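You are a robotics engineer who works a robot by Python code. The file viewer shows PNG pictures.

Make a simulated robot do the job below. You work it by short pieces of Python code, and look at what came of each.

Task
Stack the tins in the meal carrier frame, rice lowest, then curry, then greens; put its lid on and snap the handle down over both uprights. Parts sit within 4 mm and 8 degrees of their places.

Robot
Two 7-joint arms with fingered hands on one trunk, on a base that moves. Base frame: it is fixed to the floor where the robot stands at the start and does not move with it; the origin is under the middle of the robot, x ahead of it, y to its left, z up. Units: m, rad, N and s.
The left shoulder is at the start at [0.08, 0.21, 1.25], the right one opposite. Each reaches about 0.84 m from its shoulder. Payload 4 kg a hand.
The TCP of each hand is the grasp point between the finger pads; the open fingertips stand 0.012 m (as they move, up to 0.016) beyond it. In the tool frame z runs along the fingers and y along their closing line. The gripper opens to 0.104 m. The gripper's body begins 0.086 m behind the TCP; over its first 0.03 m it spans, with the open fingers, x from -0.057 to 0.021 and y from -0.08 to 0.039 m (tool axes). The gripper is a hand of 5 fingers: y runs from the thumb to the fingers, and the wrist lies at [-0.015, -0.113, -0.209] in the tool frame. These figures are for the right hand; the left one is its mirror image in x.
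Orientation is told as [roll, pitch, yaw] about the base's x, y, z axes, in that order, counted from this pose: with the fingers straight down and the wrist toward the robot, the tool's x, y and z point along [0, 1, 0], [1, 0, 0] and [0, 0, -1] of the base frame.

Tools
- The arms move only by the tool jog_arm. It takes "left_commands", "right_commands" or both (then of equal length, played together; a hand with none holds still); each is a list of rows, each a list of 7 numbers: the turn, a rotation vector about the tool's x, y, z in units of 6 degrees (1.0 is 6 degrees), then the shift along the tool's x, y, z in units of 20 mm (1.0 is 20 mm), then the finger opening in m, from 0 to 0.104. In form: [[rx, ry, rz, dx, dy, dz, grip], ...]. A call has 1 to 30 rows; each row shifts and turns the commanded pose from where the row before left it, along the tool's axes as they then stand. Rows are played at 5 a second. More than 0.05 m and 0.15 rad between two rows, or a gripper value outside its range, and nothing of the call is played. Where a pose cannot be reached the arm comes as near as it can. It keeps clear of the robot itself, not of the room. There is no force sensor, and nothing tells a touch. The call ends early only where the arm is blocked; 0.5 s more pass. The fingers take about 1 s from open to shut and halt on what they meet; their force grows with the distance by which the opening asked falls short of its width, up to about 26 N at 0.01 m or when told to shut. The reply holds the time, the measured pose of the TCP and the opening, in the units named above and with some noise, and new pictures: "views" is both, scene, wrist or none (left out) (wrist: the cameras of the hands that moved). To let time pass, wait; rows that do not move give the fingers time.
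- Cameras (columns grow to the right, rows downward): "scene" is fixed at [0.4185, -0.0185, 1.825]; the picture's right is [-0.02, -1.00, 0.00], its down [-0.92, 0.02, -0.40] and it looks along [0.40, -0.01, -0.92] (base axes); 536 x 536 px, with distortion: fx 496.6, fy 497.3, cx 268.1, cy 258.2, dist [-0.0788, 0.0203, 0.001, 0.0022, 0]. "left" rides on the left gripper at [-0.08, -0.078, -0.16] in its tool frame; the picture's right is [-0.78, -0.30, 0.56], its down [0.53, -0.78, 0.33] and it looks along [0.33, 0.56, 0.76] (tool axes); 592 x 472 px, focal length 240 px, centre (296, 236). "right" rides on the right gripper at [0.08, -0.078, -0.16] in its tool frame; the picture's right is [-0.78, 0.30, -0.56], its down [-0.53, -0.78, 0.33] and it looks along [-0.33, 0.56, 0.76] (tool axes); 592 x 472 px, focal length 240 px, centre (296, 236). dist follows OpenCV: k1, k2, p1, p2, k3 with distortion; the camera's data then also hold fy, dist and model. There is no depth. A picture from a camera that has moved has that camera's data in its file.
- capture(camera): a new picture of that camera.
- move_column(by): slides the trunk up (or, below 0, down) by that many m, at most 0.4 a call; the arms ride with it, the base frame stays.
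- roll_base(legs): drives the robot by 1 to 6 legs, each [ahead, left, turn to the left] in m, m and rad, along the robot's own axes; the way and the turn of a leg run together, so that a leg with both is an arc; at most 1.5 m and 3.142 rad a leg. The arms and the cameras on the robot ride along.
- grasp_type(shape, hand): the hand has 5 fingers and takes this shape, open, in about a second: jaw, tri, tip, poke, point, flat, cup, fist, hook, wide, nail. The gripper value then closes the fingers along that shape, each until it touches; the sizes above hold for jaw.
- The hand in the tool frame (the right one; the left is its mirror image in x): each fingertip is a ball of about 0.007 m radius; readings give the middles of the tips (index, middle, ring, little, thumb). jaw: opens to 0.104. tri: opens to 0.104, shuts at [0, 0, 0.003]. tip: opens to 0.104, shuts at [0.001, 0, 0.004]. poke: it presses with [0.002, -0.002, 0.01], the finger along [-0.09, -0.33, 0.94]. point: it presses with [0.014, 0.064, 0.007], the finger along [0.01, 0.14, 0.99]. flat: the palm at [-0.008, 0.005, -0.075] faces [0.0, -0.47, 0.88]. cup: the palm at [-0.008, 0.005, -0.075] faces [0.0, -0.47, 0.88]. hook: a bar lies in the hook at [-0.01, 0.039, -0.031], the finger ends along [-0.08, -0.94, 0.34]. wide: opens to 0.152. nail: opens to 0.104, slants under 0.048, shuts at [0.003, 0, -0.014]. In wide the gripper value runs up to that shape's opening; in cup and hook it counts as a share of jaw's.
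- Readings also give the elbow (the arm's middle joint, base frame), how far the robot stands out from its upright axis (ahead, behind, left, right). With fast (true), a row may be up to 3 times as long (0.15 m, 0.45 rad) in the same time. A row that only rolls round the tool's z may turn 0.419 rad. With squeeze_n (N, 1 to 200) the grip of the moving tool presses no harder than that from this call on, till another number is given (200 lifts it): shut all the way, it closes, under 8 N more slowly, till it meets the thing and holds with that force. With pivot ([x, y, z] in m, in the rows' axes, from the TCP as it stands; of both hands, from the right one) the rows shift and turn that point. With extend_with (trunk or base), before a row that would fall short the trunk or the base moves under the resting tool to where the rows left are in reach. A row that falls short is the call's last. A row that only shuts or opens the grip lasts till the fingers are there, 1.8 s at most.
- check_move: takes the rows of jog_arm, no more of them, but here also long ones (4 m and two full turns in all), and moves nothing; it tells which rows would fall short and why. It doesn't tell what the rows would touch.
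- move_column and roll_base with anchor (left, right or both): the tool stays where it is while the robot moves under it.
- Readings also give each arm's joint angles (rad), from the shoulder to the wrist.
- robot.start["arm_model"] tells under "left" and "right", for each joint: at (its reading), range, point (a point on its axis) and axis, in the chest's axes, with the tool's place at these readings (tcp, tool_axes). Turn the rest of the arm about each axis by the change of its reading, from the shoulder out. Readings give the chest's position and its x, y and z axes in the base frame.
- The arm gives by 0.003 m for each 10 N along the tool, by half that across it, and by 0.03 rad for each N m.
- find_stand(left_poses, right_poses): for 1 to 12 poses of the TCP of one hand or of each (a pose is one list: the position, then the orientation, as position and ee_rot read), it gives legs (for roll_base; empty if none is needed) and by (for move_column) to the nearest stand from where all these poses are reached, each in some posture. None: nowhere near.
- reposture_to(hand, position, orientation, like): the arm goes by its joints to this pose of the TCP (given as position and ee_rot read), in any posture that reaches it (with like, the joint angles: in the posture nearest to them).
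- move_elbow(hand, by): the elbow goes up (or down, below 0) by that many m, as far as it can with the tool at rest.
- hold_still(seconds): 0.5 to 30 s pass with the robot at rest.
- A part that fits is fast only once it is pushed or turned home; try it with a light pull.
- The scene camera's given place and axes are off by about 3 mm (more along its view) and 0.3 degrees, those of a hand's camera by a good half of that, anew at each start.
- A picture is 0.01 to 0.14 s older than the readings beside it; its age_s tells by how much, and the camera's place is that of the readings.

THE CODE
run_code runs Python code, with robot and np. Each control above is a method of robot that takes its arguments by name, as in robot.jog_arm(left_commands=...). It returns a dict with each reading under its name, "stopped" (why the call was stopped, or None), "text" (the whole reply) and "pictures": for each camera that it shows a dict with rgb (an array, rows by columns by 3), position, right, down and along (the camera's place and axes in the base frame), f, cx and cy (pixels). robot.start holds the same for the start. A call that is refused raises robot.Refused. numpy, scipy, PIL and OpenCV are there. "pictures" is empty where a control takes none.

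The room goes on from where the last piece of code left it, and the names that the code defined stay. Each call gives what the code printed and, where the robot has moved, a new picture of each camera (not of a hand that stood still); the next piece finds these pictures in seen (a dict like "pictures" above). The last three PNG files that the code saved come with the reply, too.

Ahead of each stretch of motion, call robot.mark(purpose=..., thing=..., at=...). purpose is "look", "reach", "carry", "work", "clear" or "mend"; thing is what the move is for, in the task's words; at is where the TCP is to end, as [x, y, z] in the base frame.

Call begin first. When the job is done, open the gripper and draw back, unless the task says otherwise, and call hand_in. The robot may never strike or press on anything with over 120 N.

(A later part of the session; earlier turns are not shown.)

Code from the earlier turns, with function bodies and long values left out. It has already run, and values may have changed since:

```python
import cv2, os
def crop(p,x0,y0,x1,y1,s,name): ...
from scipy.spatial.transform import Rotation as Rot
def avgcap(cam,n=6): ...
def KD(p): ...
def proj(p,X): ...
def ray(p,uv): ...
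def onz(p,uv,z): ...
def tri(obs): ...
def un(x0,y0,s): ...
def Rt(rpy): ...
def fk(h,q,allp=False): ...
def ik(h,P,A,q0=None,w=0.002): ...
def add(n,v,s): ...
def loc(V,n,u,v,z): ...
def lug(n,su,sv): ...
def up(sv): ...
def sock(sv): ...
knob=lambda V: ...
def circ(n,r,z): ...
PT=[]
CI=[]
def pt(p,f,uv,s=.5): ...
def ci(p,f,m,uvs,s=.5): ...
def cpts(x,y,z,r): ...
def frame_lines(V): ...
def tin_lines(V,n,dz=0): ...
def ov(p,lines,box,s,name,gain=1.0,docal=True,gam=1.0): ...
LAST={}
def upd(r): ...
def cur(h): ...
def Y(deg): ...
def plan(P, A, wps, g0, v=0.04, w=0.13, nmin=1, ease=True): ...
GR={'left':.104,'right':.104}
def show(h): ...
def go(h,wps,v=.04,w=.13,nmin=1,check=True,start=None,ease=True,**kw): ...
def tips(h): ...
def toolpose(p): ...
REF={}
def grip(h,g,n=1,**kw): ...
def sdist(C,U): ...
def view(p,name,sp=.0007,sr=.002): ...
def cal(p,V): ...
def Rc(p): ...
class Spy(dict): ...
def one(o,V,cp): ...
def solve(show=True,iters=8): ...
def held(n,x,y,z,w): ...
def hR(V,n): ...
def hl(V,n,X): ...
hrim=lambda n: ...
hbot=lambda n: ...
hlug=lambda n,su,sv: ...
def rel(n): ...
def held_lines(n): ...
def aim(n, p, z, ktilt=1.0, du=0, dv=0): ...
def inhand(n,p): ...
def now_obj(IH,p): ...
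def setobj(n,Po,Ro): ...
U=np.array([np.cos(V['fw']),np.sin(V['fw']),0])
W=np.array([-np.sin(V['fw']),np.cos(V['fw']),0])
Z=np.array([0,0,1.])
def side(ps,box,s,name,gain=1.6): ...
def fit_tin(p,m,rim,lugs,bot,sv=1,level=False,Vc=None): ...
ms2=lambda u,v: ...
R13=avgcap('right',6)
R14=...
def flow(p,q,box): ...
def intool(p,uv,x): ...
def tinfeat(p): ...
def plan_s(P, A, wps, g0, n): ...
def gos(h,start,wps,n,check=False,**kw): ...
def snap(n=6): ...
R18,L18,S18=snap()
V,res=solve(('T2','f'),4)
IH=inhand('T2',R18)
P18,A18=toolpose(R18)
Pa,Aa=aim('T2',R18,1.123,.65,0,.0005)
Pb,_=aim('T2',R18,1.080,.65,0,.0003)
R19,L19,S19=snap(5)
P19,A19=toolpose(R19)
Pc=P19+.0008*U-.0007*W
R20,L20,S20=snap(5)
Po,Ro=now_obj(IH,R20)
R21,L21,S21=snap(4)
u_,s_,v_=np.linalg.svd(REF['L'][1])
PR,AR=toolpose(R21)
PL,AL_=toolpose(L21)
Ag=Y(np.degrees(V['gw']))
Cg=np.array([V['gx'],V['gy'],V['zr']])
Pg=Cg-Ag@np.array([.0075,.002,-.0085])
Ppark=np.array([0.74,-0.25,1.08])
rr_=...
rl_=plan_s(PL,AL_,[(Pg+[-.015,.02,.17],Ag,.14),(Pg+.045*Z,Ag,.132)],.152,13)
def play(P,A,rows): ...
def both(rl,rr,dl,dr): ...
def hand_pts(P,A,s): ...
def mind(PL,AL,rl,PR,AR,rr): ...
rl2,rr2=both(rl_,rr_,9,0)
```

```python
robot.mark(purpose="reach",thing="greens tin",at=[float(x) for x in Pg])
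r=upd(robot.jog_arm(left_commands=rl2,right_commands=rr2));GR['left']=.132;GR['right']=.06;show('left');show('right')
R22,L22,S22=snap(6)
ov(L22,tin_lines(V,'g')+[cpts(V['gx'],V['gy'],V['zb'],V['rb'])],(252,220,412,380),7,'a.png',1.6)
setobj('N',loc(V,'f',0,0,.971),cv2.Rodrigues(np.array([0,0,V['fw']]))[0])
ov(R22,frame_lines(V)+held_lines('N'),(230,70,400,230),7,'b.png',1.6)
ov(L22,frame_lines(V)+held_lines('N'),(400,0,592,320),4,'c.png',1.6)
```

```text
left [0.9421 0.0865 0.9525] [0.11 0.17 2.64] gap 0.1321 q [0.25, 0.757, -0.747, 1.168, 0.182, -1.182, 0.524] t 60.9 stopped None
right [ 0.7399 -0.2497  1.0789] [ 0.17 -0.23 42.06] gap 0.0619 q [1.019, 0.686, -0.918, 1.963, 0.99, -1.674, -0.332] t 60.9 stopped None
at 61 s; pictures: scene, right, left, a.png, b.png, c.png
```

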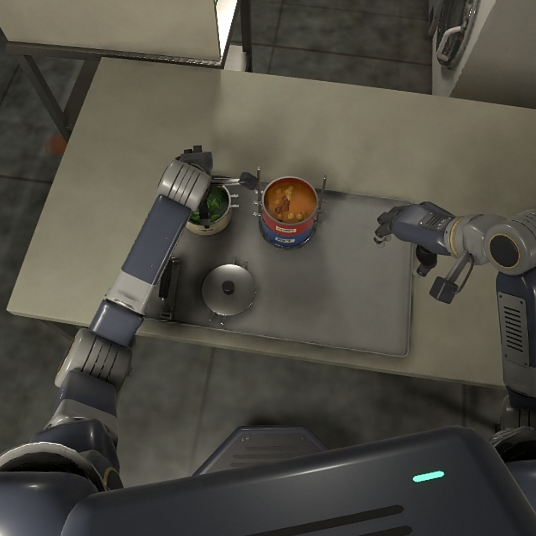

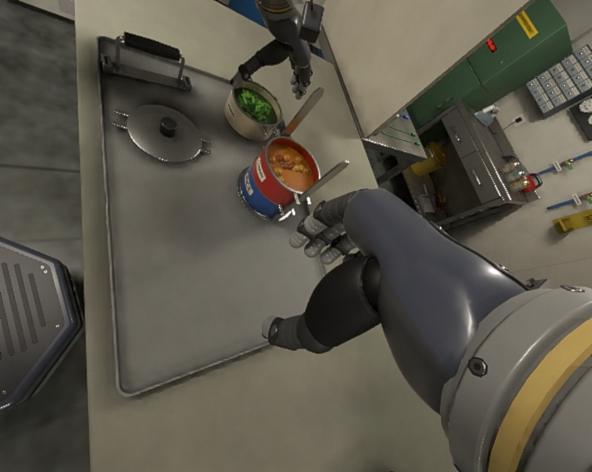

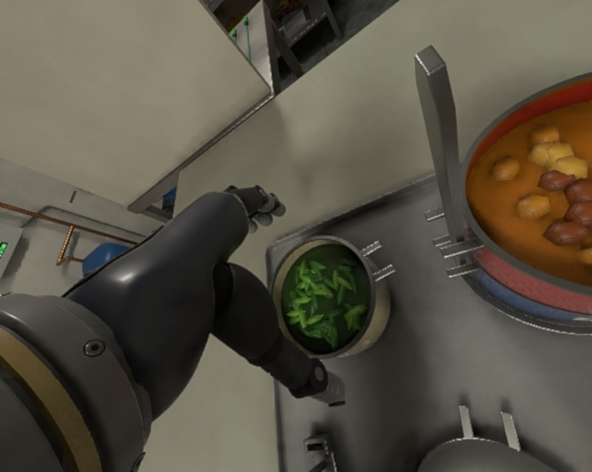

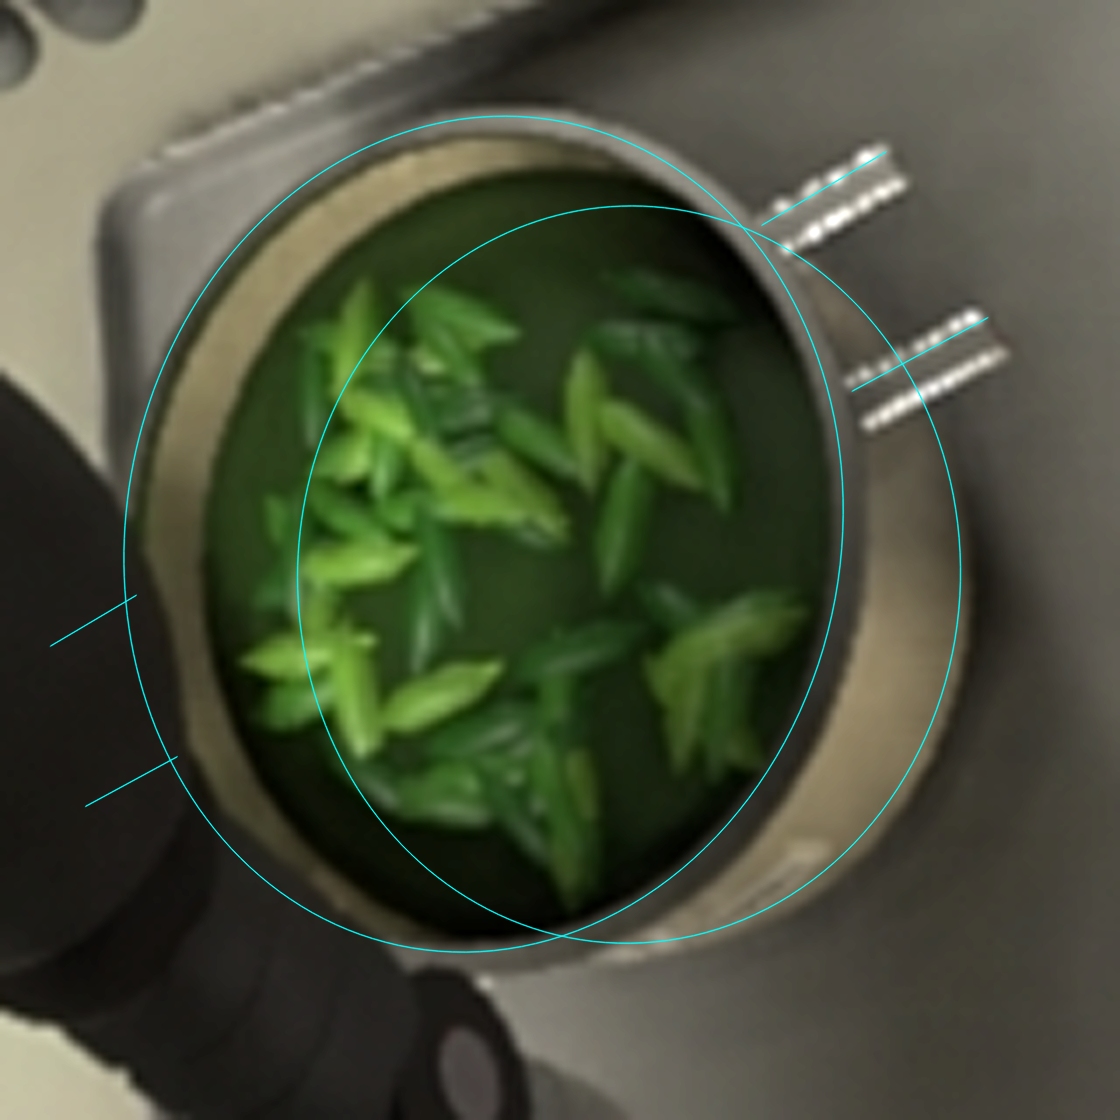

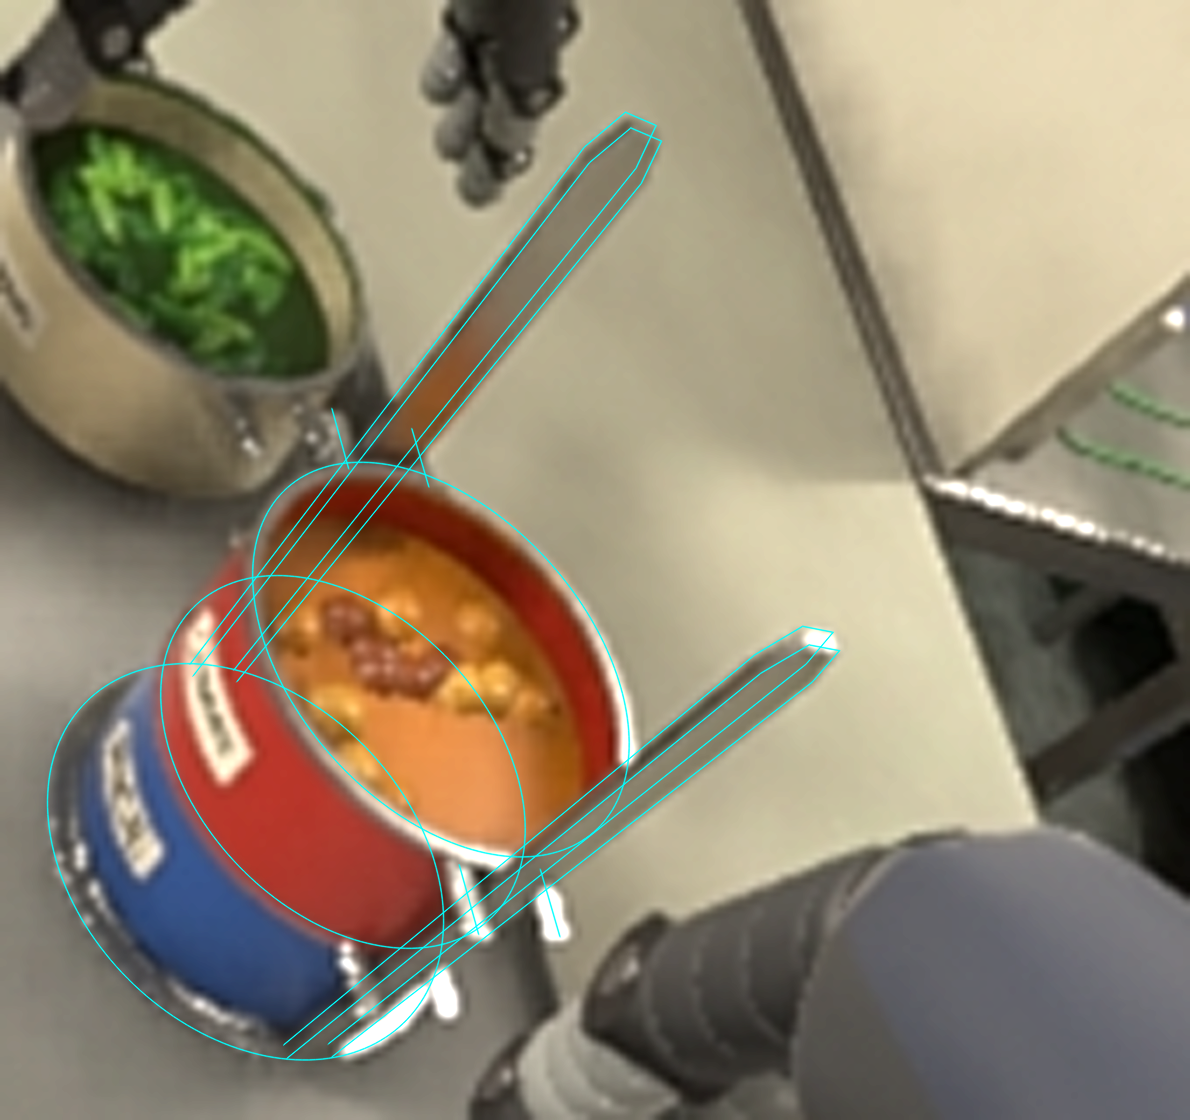

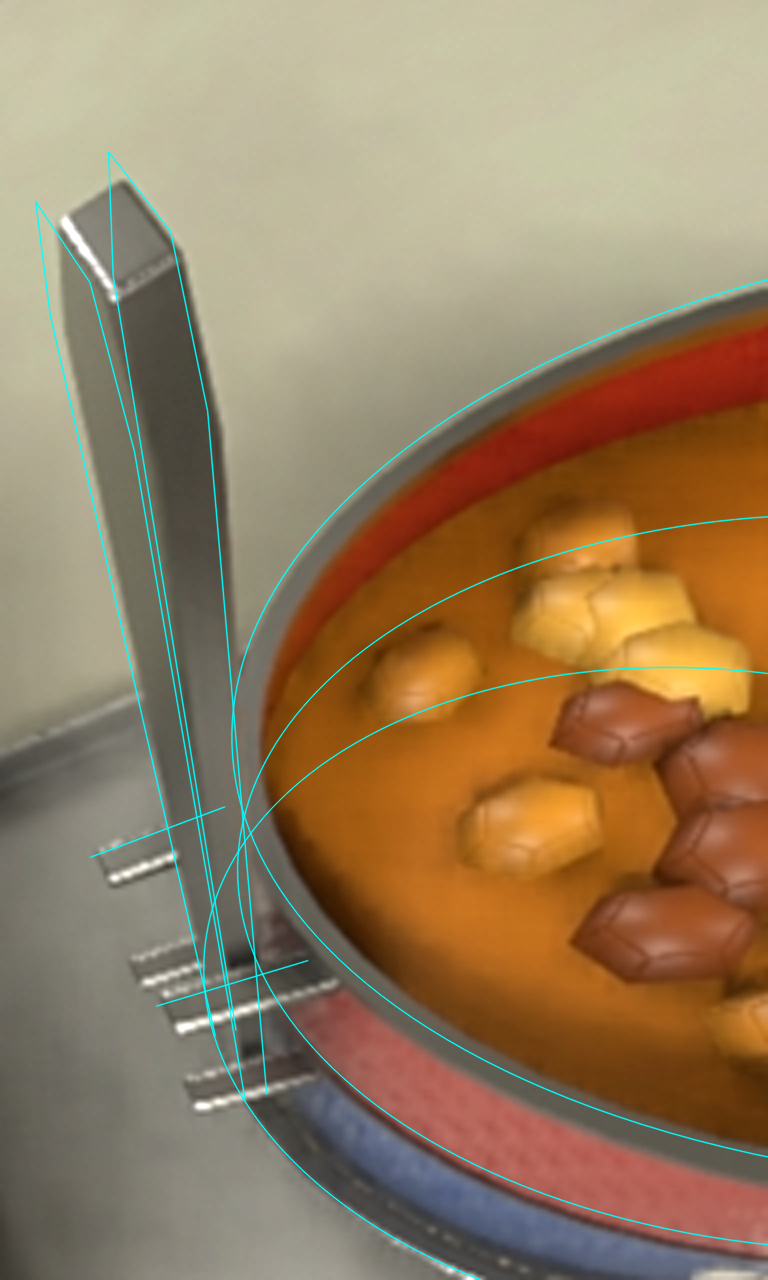

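```python
view(R22,'R22');view(L22,'L22')
m=un(252,220,7)
ci(L22,circ('g','rr','zr'),m,[(135,540),(183,330),(300,178),(500,121),(650,163),(760,258),(835,410),(852,540),(812,740),(700,888),(500,960)],.6)
pt(L22,lug('g',1,-1),m(897,166),.6);pt(L22,lug('g',-1,-1),m(993,335),.6)
ci(L22,circ('g','rb','zb'),m,[(970,590),(925,760),(830,875),(700,945),(930,400)],.8)
pt(L22,up(1),un(400,0,4)(120,240),.8)
m=un(230,70,7);pt(R22,up(1),m(643,130));pt(R22,up(-1),m(820,640))
ci(R22,circ('f','fr','fz'),m,[(52,800),(130,985),(300,1058),(120,680)],.8)
V,res=solve(('g','f','L','z'),4)
for o,r_ in zip(PT+CI,res):
    if o[0] is R22 or o[0] is L22: print(o[0]['id'],np.atleast_2d(o[2])[0].round(0),(r_*o[3]).round(1))
ov(R22,[],(90,20,230,175),9,'a.png',1.7)
```

```text
rms 0.9576409617502594 it 3
Lt0=0.0004±1.1; Lr0=0.0002±1.7; Lt1=-0.0016±1.0; Lr1=0.0021±1.4; Lt2=0.0009±1.4; Lr2=0.0005±1.7; gx=0.9433±0.9; gy=0.0960±0.8; gw=2.5d±0.2; fx=0.9123±0.7; fy=-0.0794±0.7; fw=-9.8d±0.3; zr=0.9161±1.7; zl=0.9115±1.7; fu=0.0602±0.3; ft=1.0683±1.6; fr=0.0629±0.2; fz=0.8693±1.9; zb=0.8691±1.8; L0_t0=-0.0001±0.6; L0_r0=0.0007±1.4; L0_t1=0.0003±0.6; L0_r1=-0.0016±1.4; L0_t2=-0.0001±0.6; L0_r2=0.0005±1.5; L1_t0=0.0001±0.6; L1_r0=0.0001±1.5; L1_t1=0.0002±0.6; L1_r1=0.0024±1.3; L1_t2=0.0005±0.6; L1_r2=0.0005±1.5; L5_t0=0.0003±0.6; L5_r0=0.0005±1.5; L5_t1=0.0001±0.6; L5_r1=-0.0004±1.3; L5_t2=-0.0004±0.6; L5_r2=-0.0015±1.6; L18_t0=0.0002±0.6; L18_r0=-0.0013±1.7; L18_t1=-0.0002±0.6; L18_r1=0.0004±1.4; L18_t2=-0.0001±0.6; L18_r2=0.0004±1.7; L22_t0=-0.0005±0.5; L22_r0=0.0002±1.8; L22_t1=-0.0007±0.5; L22_r1=0.0002±1.6; L22_t2=0.0001±0.6; L22_r2=0.0003±1.9
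L22 [380. 243.] [-0.4 -0.3]
L22 [393. 267.] [ 0.5 -0.5]
L22 [430.  60.] [-0.1 -0.1]
R22 [321.  88.] [ 0.1 -0.1]
R22 [347. 161.] [0. 0.]
L22 [271. 297.] [-0.8  0.8  2.5  0.6 -0.4 -0.7 -0.4  0.1  1.4  1.5 -0.5]
L22 [390. 304.] [ 0.4 -0.2 -0.8 -0.1  0.8]
R22 [237. 184.] [-0.6  0.3 -0.4 -0.1]
at 61 s; pictures: a.png
```

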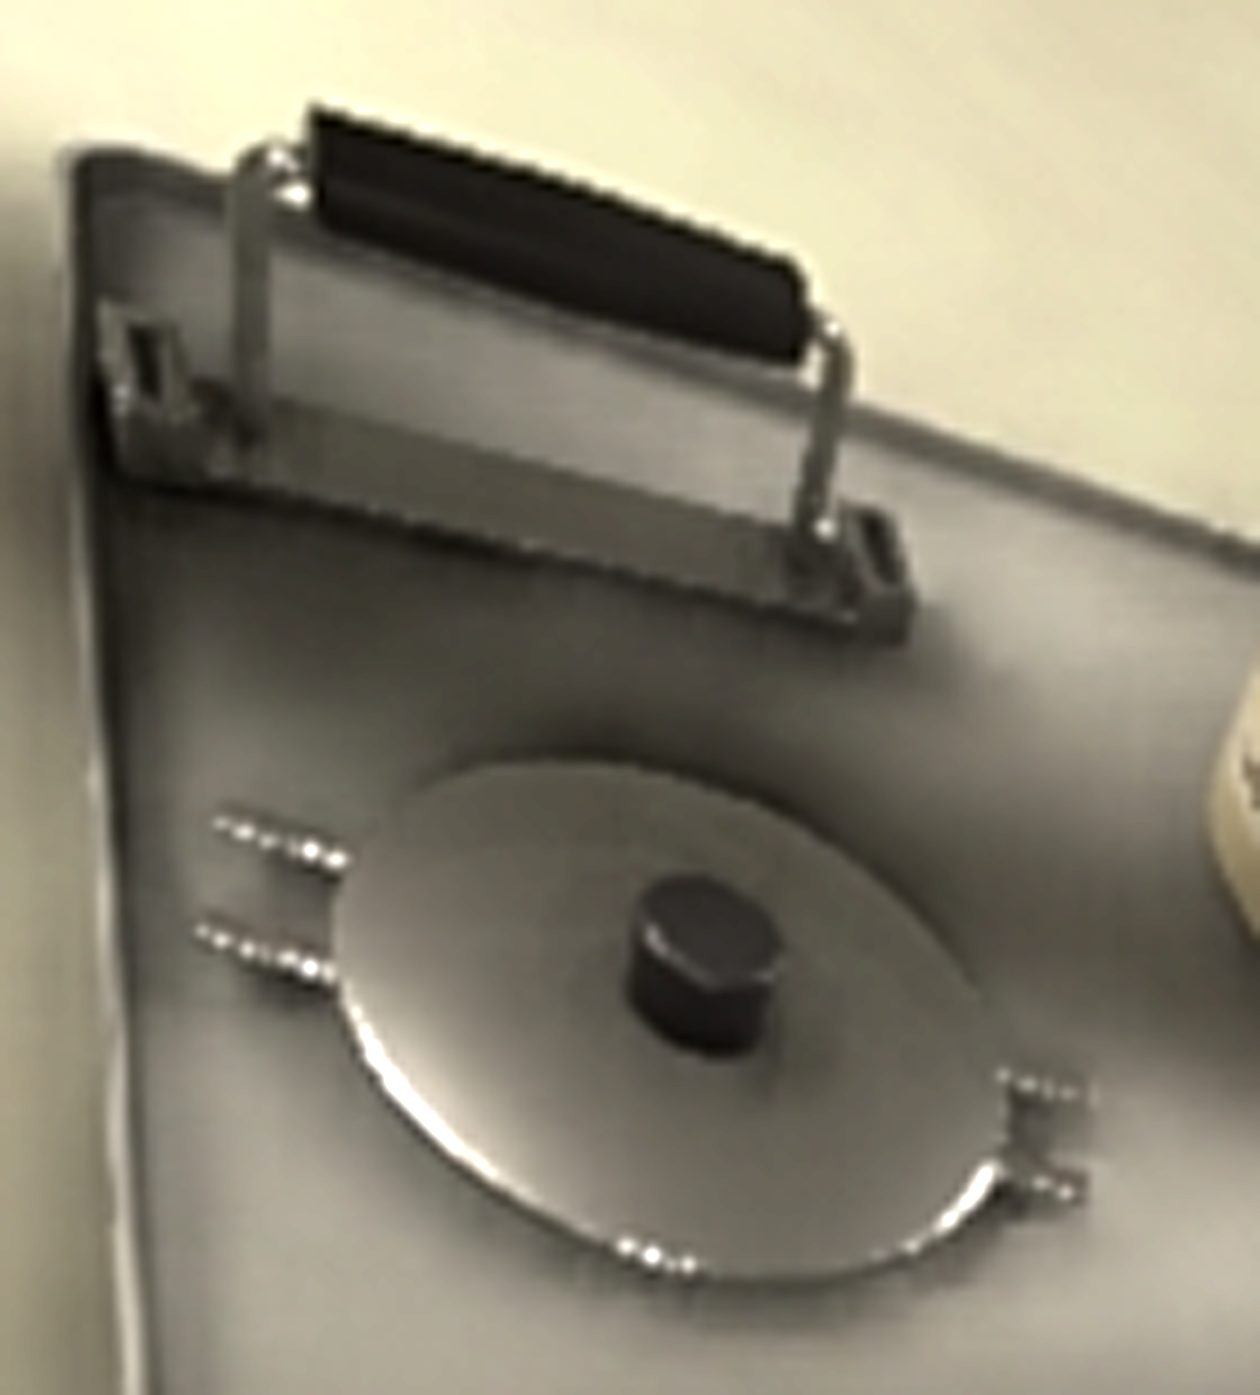

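```python
def toolv(p):
    V0=dict(V)
    for i in range(3): V0[f"{p['cam']}t{i}"]=0.;V0[f"{p['cam']}r{i}"]=0.
    return toolpose(cal(p,V0))
PL,AL_=toolv(L22);print(PL,toolpose(L22)[0])
Ag=Y(np.degrees(V['gw']));Cg=np.array([V['gx'],V['gy'],V['zr']]);Pg=Cg-Ag@np.array([.0075,.002,-.009]);print(Pg)
r=gos('left',(PL,AL_),[(Pg+.025*Z,Ag,.132),(Pg,Ag,.13)],5)
R23,L23,S23=snap(6)
Lm=dict(L23);Lm['rgb']=L23['rgb'][:,::-1].copy()
side([R13,Lm],(190,190,360,390),4.5,'b.png')
```

```text
[0.9428 0.088  0.9524] [0.9421 0.0879 0.952 ]
[0.9417 0.0884 0.9071]
max step 0.014 0.003
left [0.9387 0.0865 0.9069] [-0.4  -0.17  2.75] gap 0.1316 q [0.243, 0.7, -0.752, 1.087, 0.147, -1.052, 0.536] t 62.3 stopped None
 err [-2.9687 -1.8809 -0.2466] [-0.39 -0.19  0.24]
at 62 s; pictures: scene, left, b.png
```

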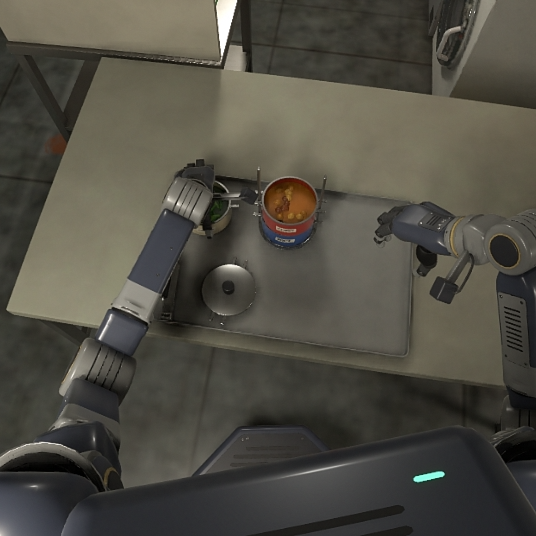

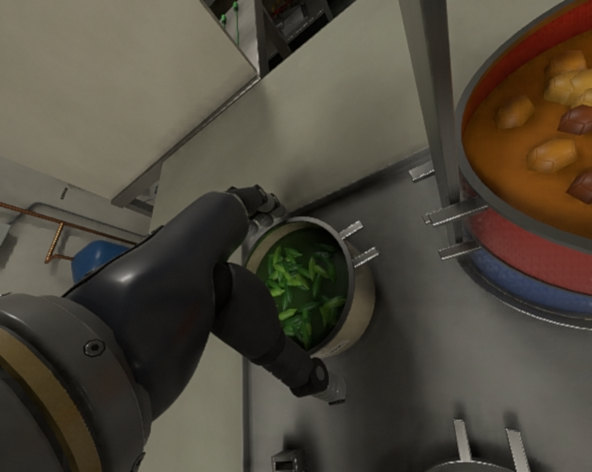

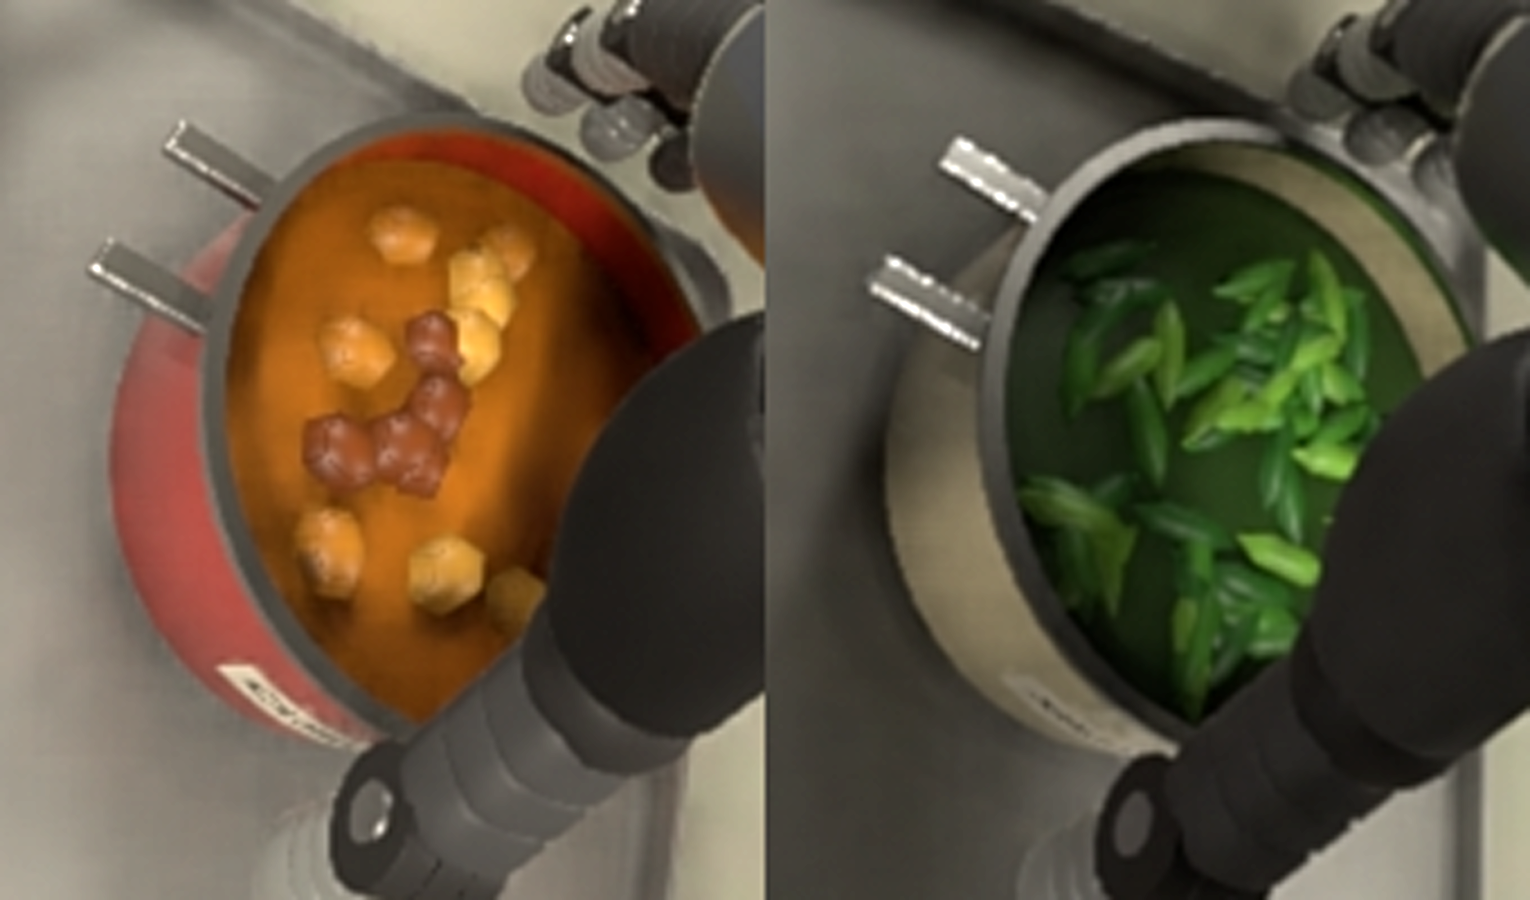

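```python
def mir(m): return lambda u,v:np.array([591-m(u,v)[0],m(u,v)[1]])
ih=fit_tin(L23,mir(ms2),[(990,400),(1010,285),(1055,200),(1130,143),(1215,126),(1295,143),(1390,212),(1455,305),(1000,500),(1040,605),(1105,685),(1165,725)],[(948,150),(876,272)],[(886,470),(910,345),(965,265),(912,590),(980,685),(1060,738)],sv=-1,level=True)
if -0.0105<ih[0][2]<-0.006:
    r=grip('left',.092,3)
    R24,L24,S24=snap(6)
    def flip(p): q=dict(p);q['rgb']=p['rgb'][:,::-1].copy();return q
    side([R14,flip(L24)],(190,190,360,390),4.5,'b.png',1.9);print(toolpose(L23)[0],toolpose(L24)[0])
```

```text
world [0.9424 0.0958 0.9158] [ 2.11 -0.   -0.  ] in tool mm [ 7.3462  2.8564 -8.2564] rms 0.48 tcp [0.9399 0.0883 0.9076]
left [0.9393 0.086  0.9094] [-0.52 -0.46  2.75] gap 0.1068 q [0.243, 0.7, -0.752, 1.089, 0.145, -1.049, 0.538] t 64.6 stopped None
[[-0.0059, 0.0581, 0.0027], [0.0106, 0.0592, 0.0027], [0.0286, 0.0569, 0.0002], [0.0423, 0.0516, -0.0164], [-0.0003, -0.06, 0.0014]]
[0.9399 0.0883 0.9076] [0.9399 0.0884 0.9099]
at 65 s; pictures: scene, left, b.png
```

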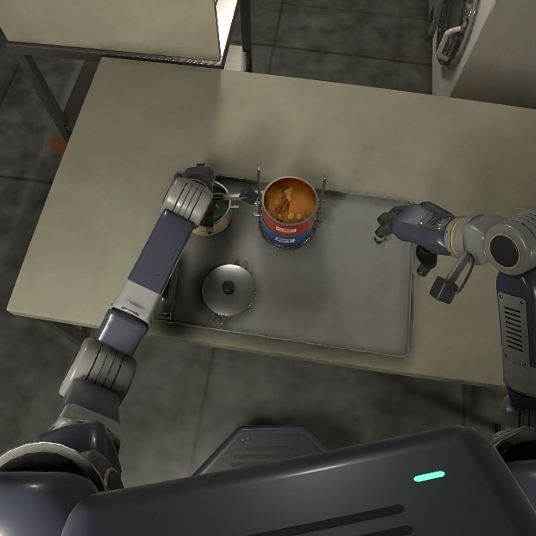

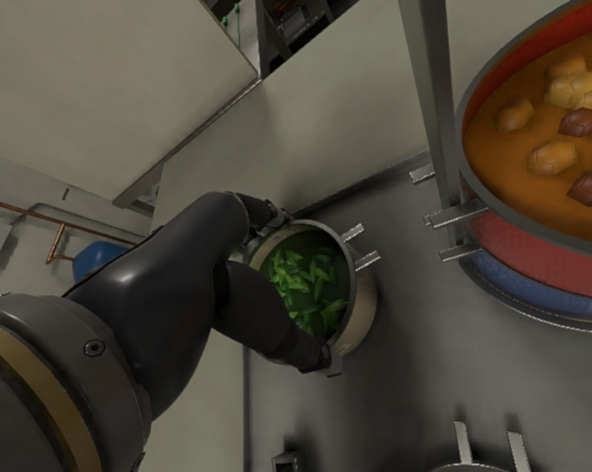

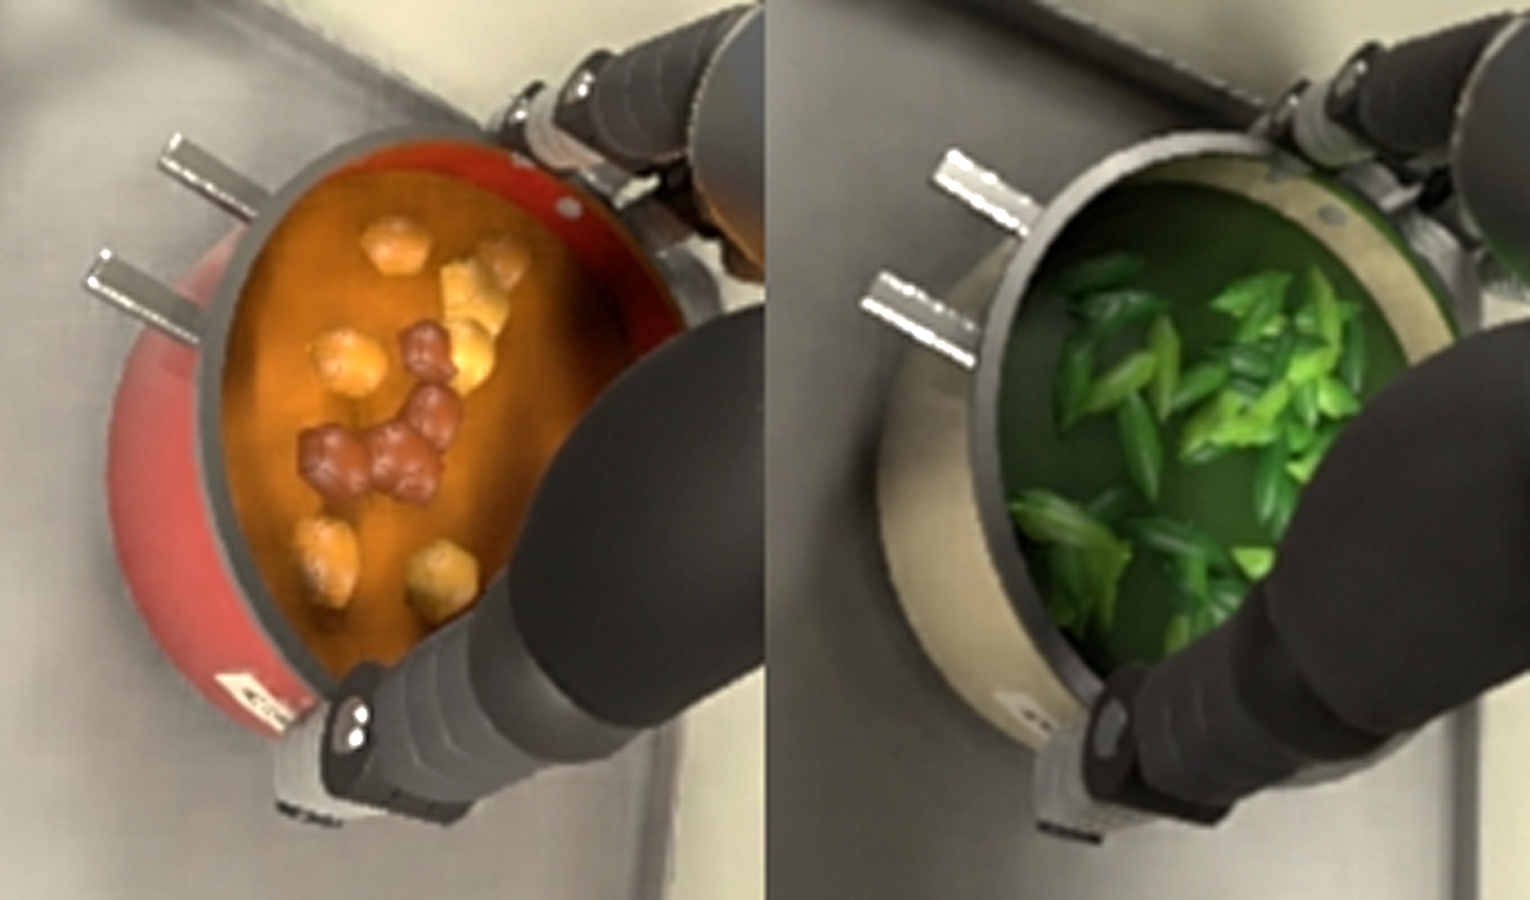

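```python
Af=Y(np.degrees(V['fw']))
robot.mark(purpose="carry",thing="greens tin",at=[float(x) for x in loc(V,'f',0,-.0075,1.015)])
r=gos('left',(Pg,Ag),[(Pg+.02*Z,Ag,.092)],4);print(LAST['left_fingertips'])
R25,L25,S25=snap(6)
side([flip(L24),flip(L25)],(190,190,360,390),4.5,'b.png',1.9)
```

```text
max step 0.0079 0.0
left [0.9406 0.0863 0.9273] [-0.46 -0.11  2.86] gap 0.1029 q [0.264, 0.726, -0.777, 1.136, 0.173, -1.11, 0.543] t 65.7 stopped None
 err [-1.0687 -2.0809  0.1534] [-0.45 -0.14  0.35]
[[-0.007, 0.0586, 0.003], [0.0106, 0.0592, 0.0027], [0.0269, 0.0572, 0.0002], [0.0418, 0.0491, -0.0157], [0.0009, -0.0598, 0.0002]]
at 66 s; pictures: scene, left, b.png
```

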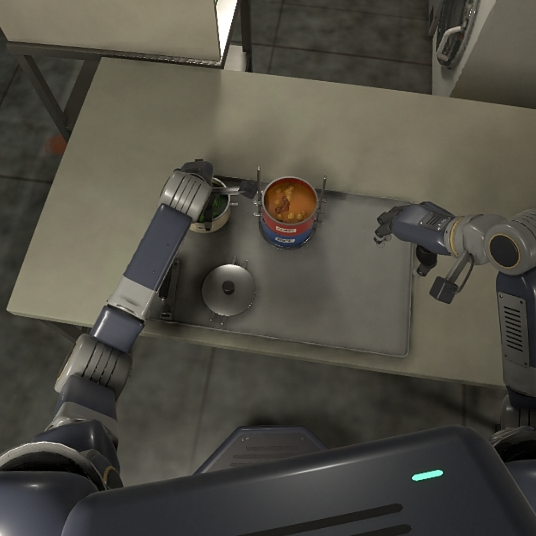

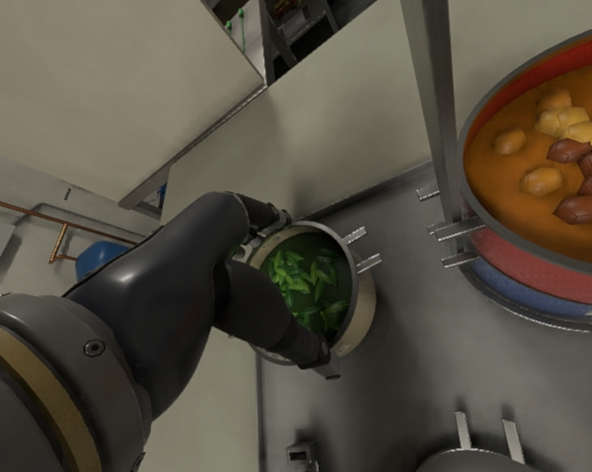

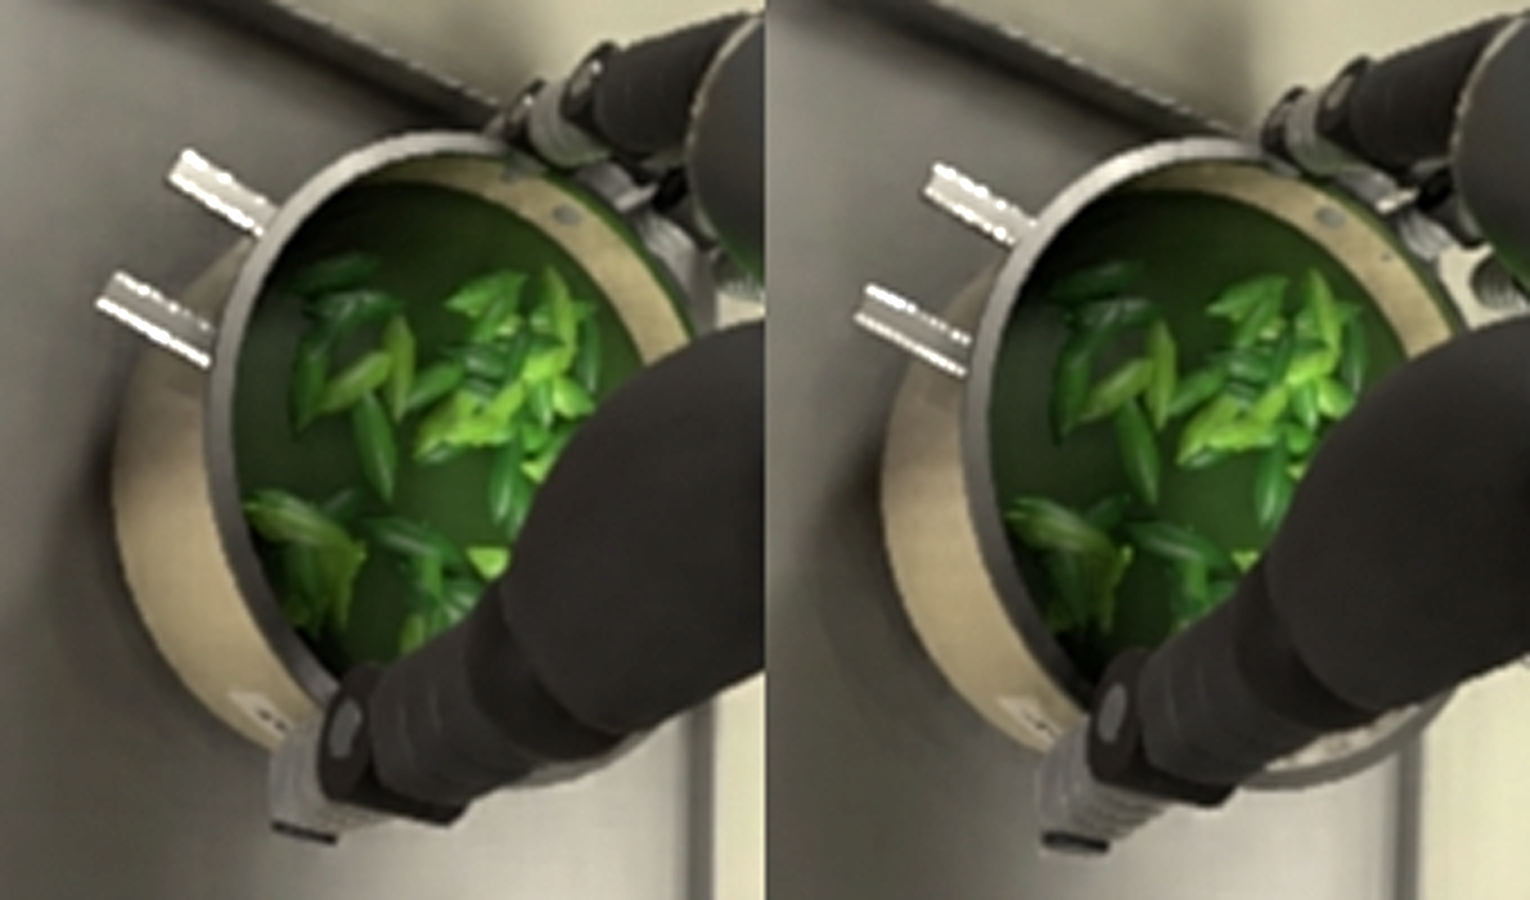

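```python
ih=fit_tin(L25,mir(ms2),[(976,410),(996,300),(1045,215),(1120,162),(1205,147),(1285,163),(1385,228),(1450,325),(986,505),(1026,612),(1085,693),(1300,777),(1400,748)],[(930,180),(863,302)],[(880,480),(905,360),(960,283),(905,600),(975,697),(1045,750)],sv=-1)
ov(R25,held_lines('N'),(205,30,325,150),9,'a.png',1.7)
ov(L25,held_lines('N')+tips('left'),(220,190,402,390),6,'b.png',1.9)
```

```text
world [0.9388 0.0968 0.9351] [1.07 1.25 0.22] in tool mm [ 7.8342 -0.0802 -6.991 ] rms 0.85 tcp [0.9393 0.0889 0.9281]
at 66 s; pictures: a.png, b.png
```

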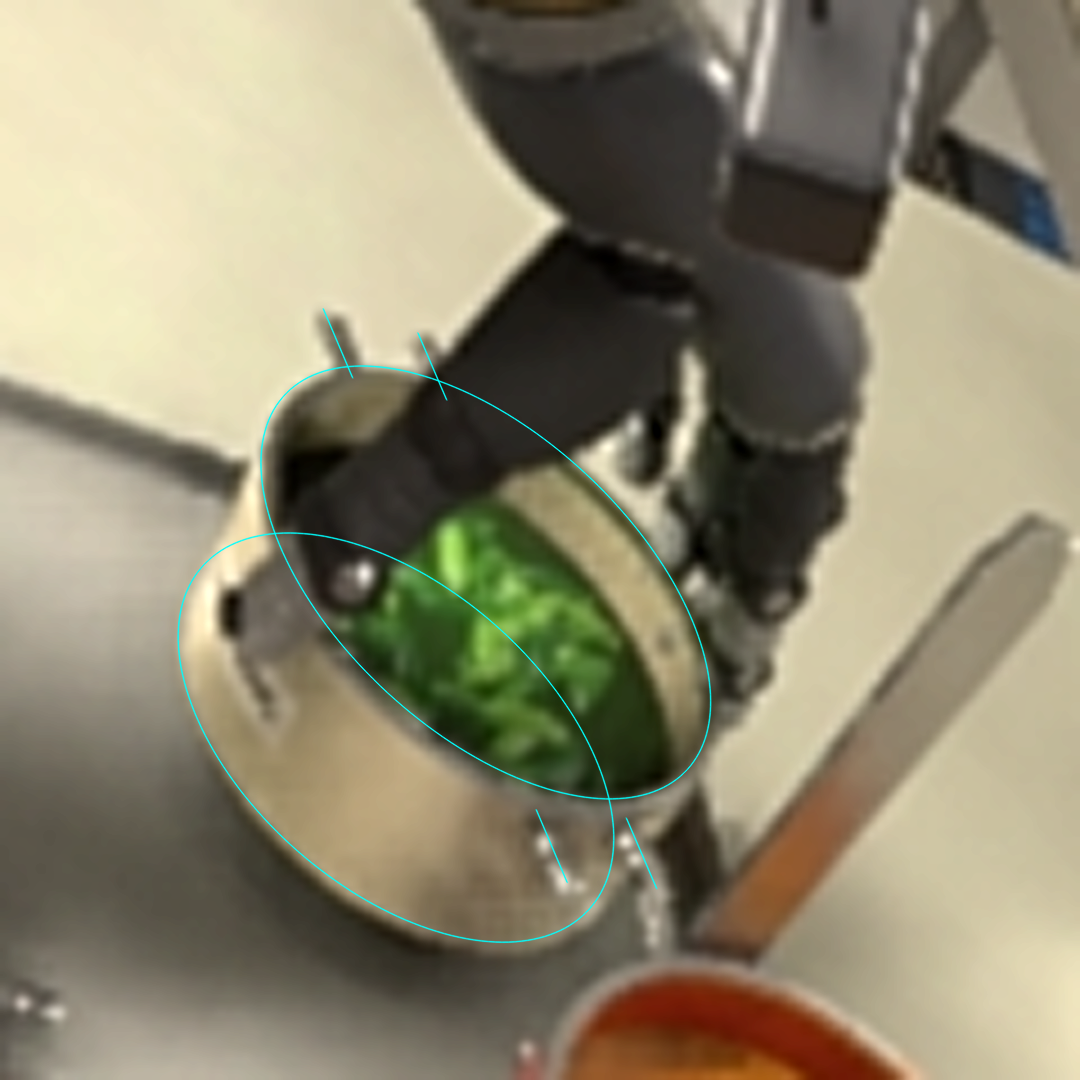

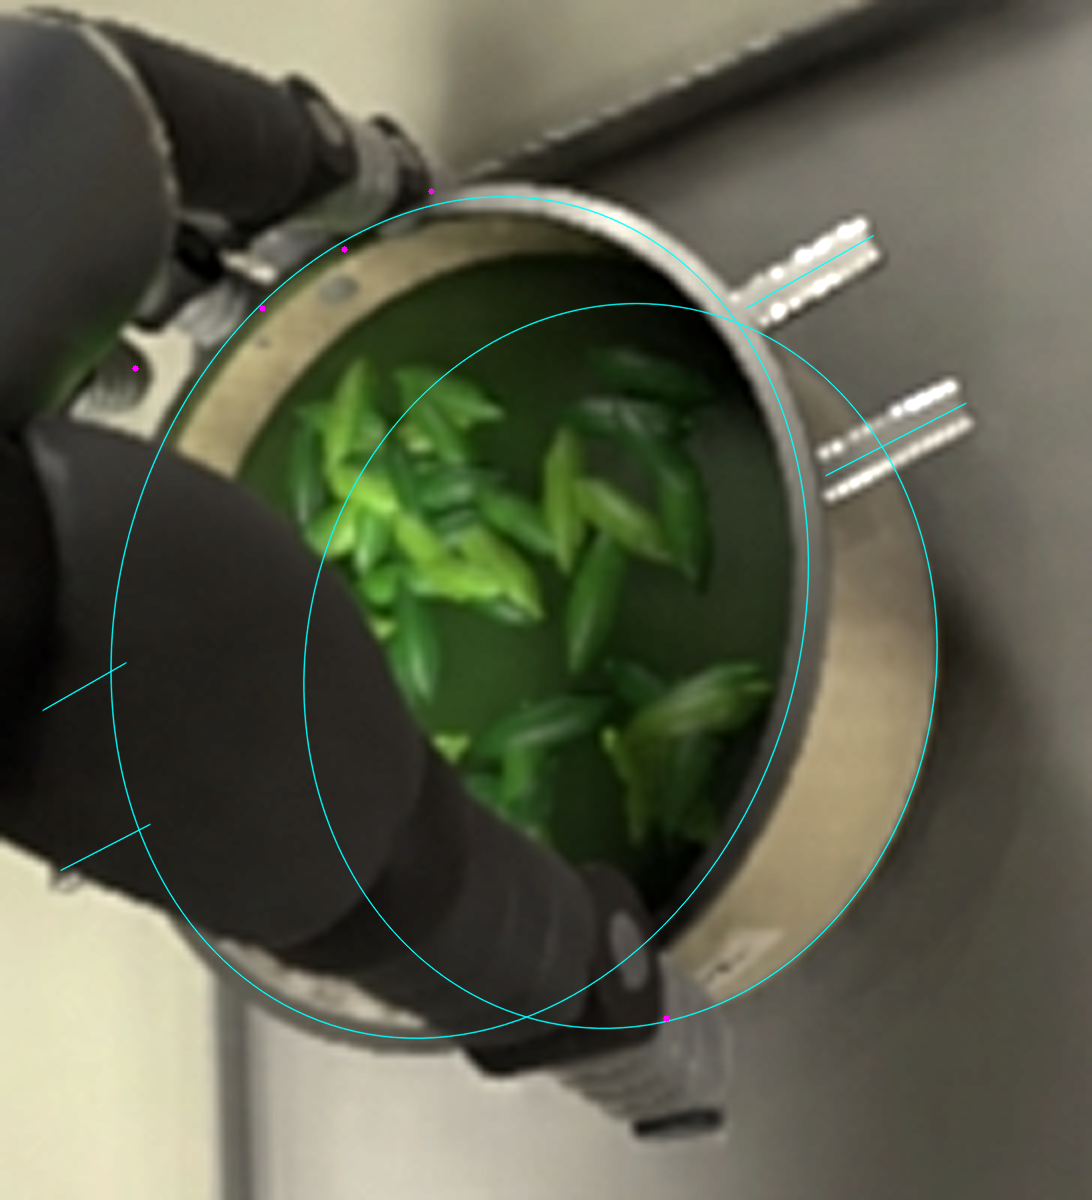

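```python
PL,AL_=toolpose(L25)
Ph=loc(V,'f',0,-.008,1.123);Ah=Y(-8.4)
wp=[(PL+.07*Z,AL_,.092),(PL-.015*W+.15*Z,Y(0),.092),(np.r_[(PL-.075*W-.003*U)[:2],1.127],Y(-4),.092),(Ph,Ah,.092)]
r=gos('left',(PL,AL_),wp,19,check=True)
print(LAST['left_fingertips'])
R26,L26,S26=snap()
side([flip(L25),flip(L26)],(190,190,360,390),4.5,'a.png',1.8)
ov(R26,[],(280,50,420,190),9,'b.png',1.5)
ov(S26,[],(230,120,370,260),8,'c.png',1.4)
```

```text
max step 0.0227 0.021
every row is in reach
left fingertips at the last pose, as now bent (base frame): [[0.969, -0.106, 1.119], [0.971, -0.088, 1.119], [0.972, -0.072, 1.122], [0.967, -0.056, 1.137], [0.852, -0.08, 1.122]]
left [ 0.9127 -0.0905  1.1231] [ 0.4   0.11 -8.65] gap 0.0926 q [-0.124, 1.138, -0.717, 1.169, 0.323, -1.548, 0.625] t 70.0 stopped None
 err [ 1.7947 -3.1839  0.1   ] [ 0.41  0.05 -0.25]
[[-0.0059, 0.0529, 0.0047], [0.0108, 0.0532, 0.0041], [0.028, 0.0533, -0.0001], [0.043, 0.0526, -0.0171], [-0.0003, -0.0537, 0.0029]]
at 70 s; pictures: scene, left, a.png, b.png, c.png
```

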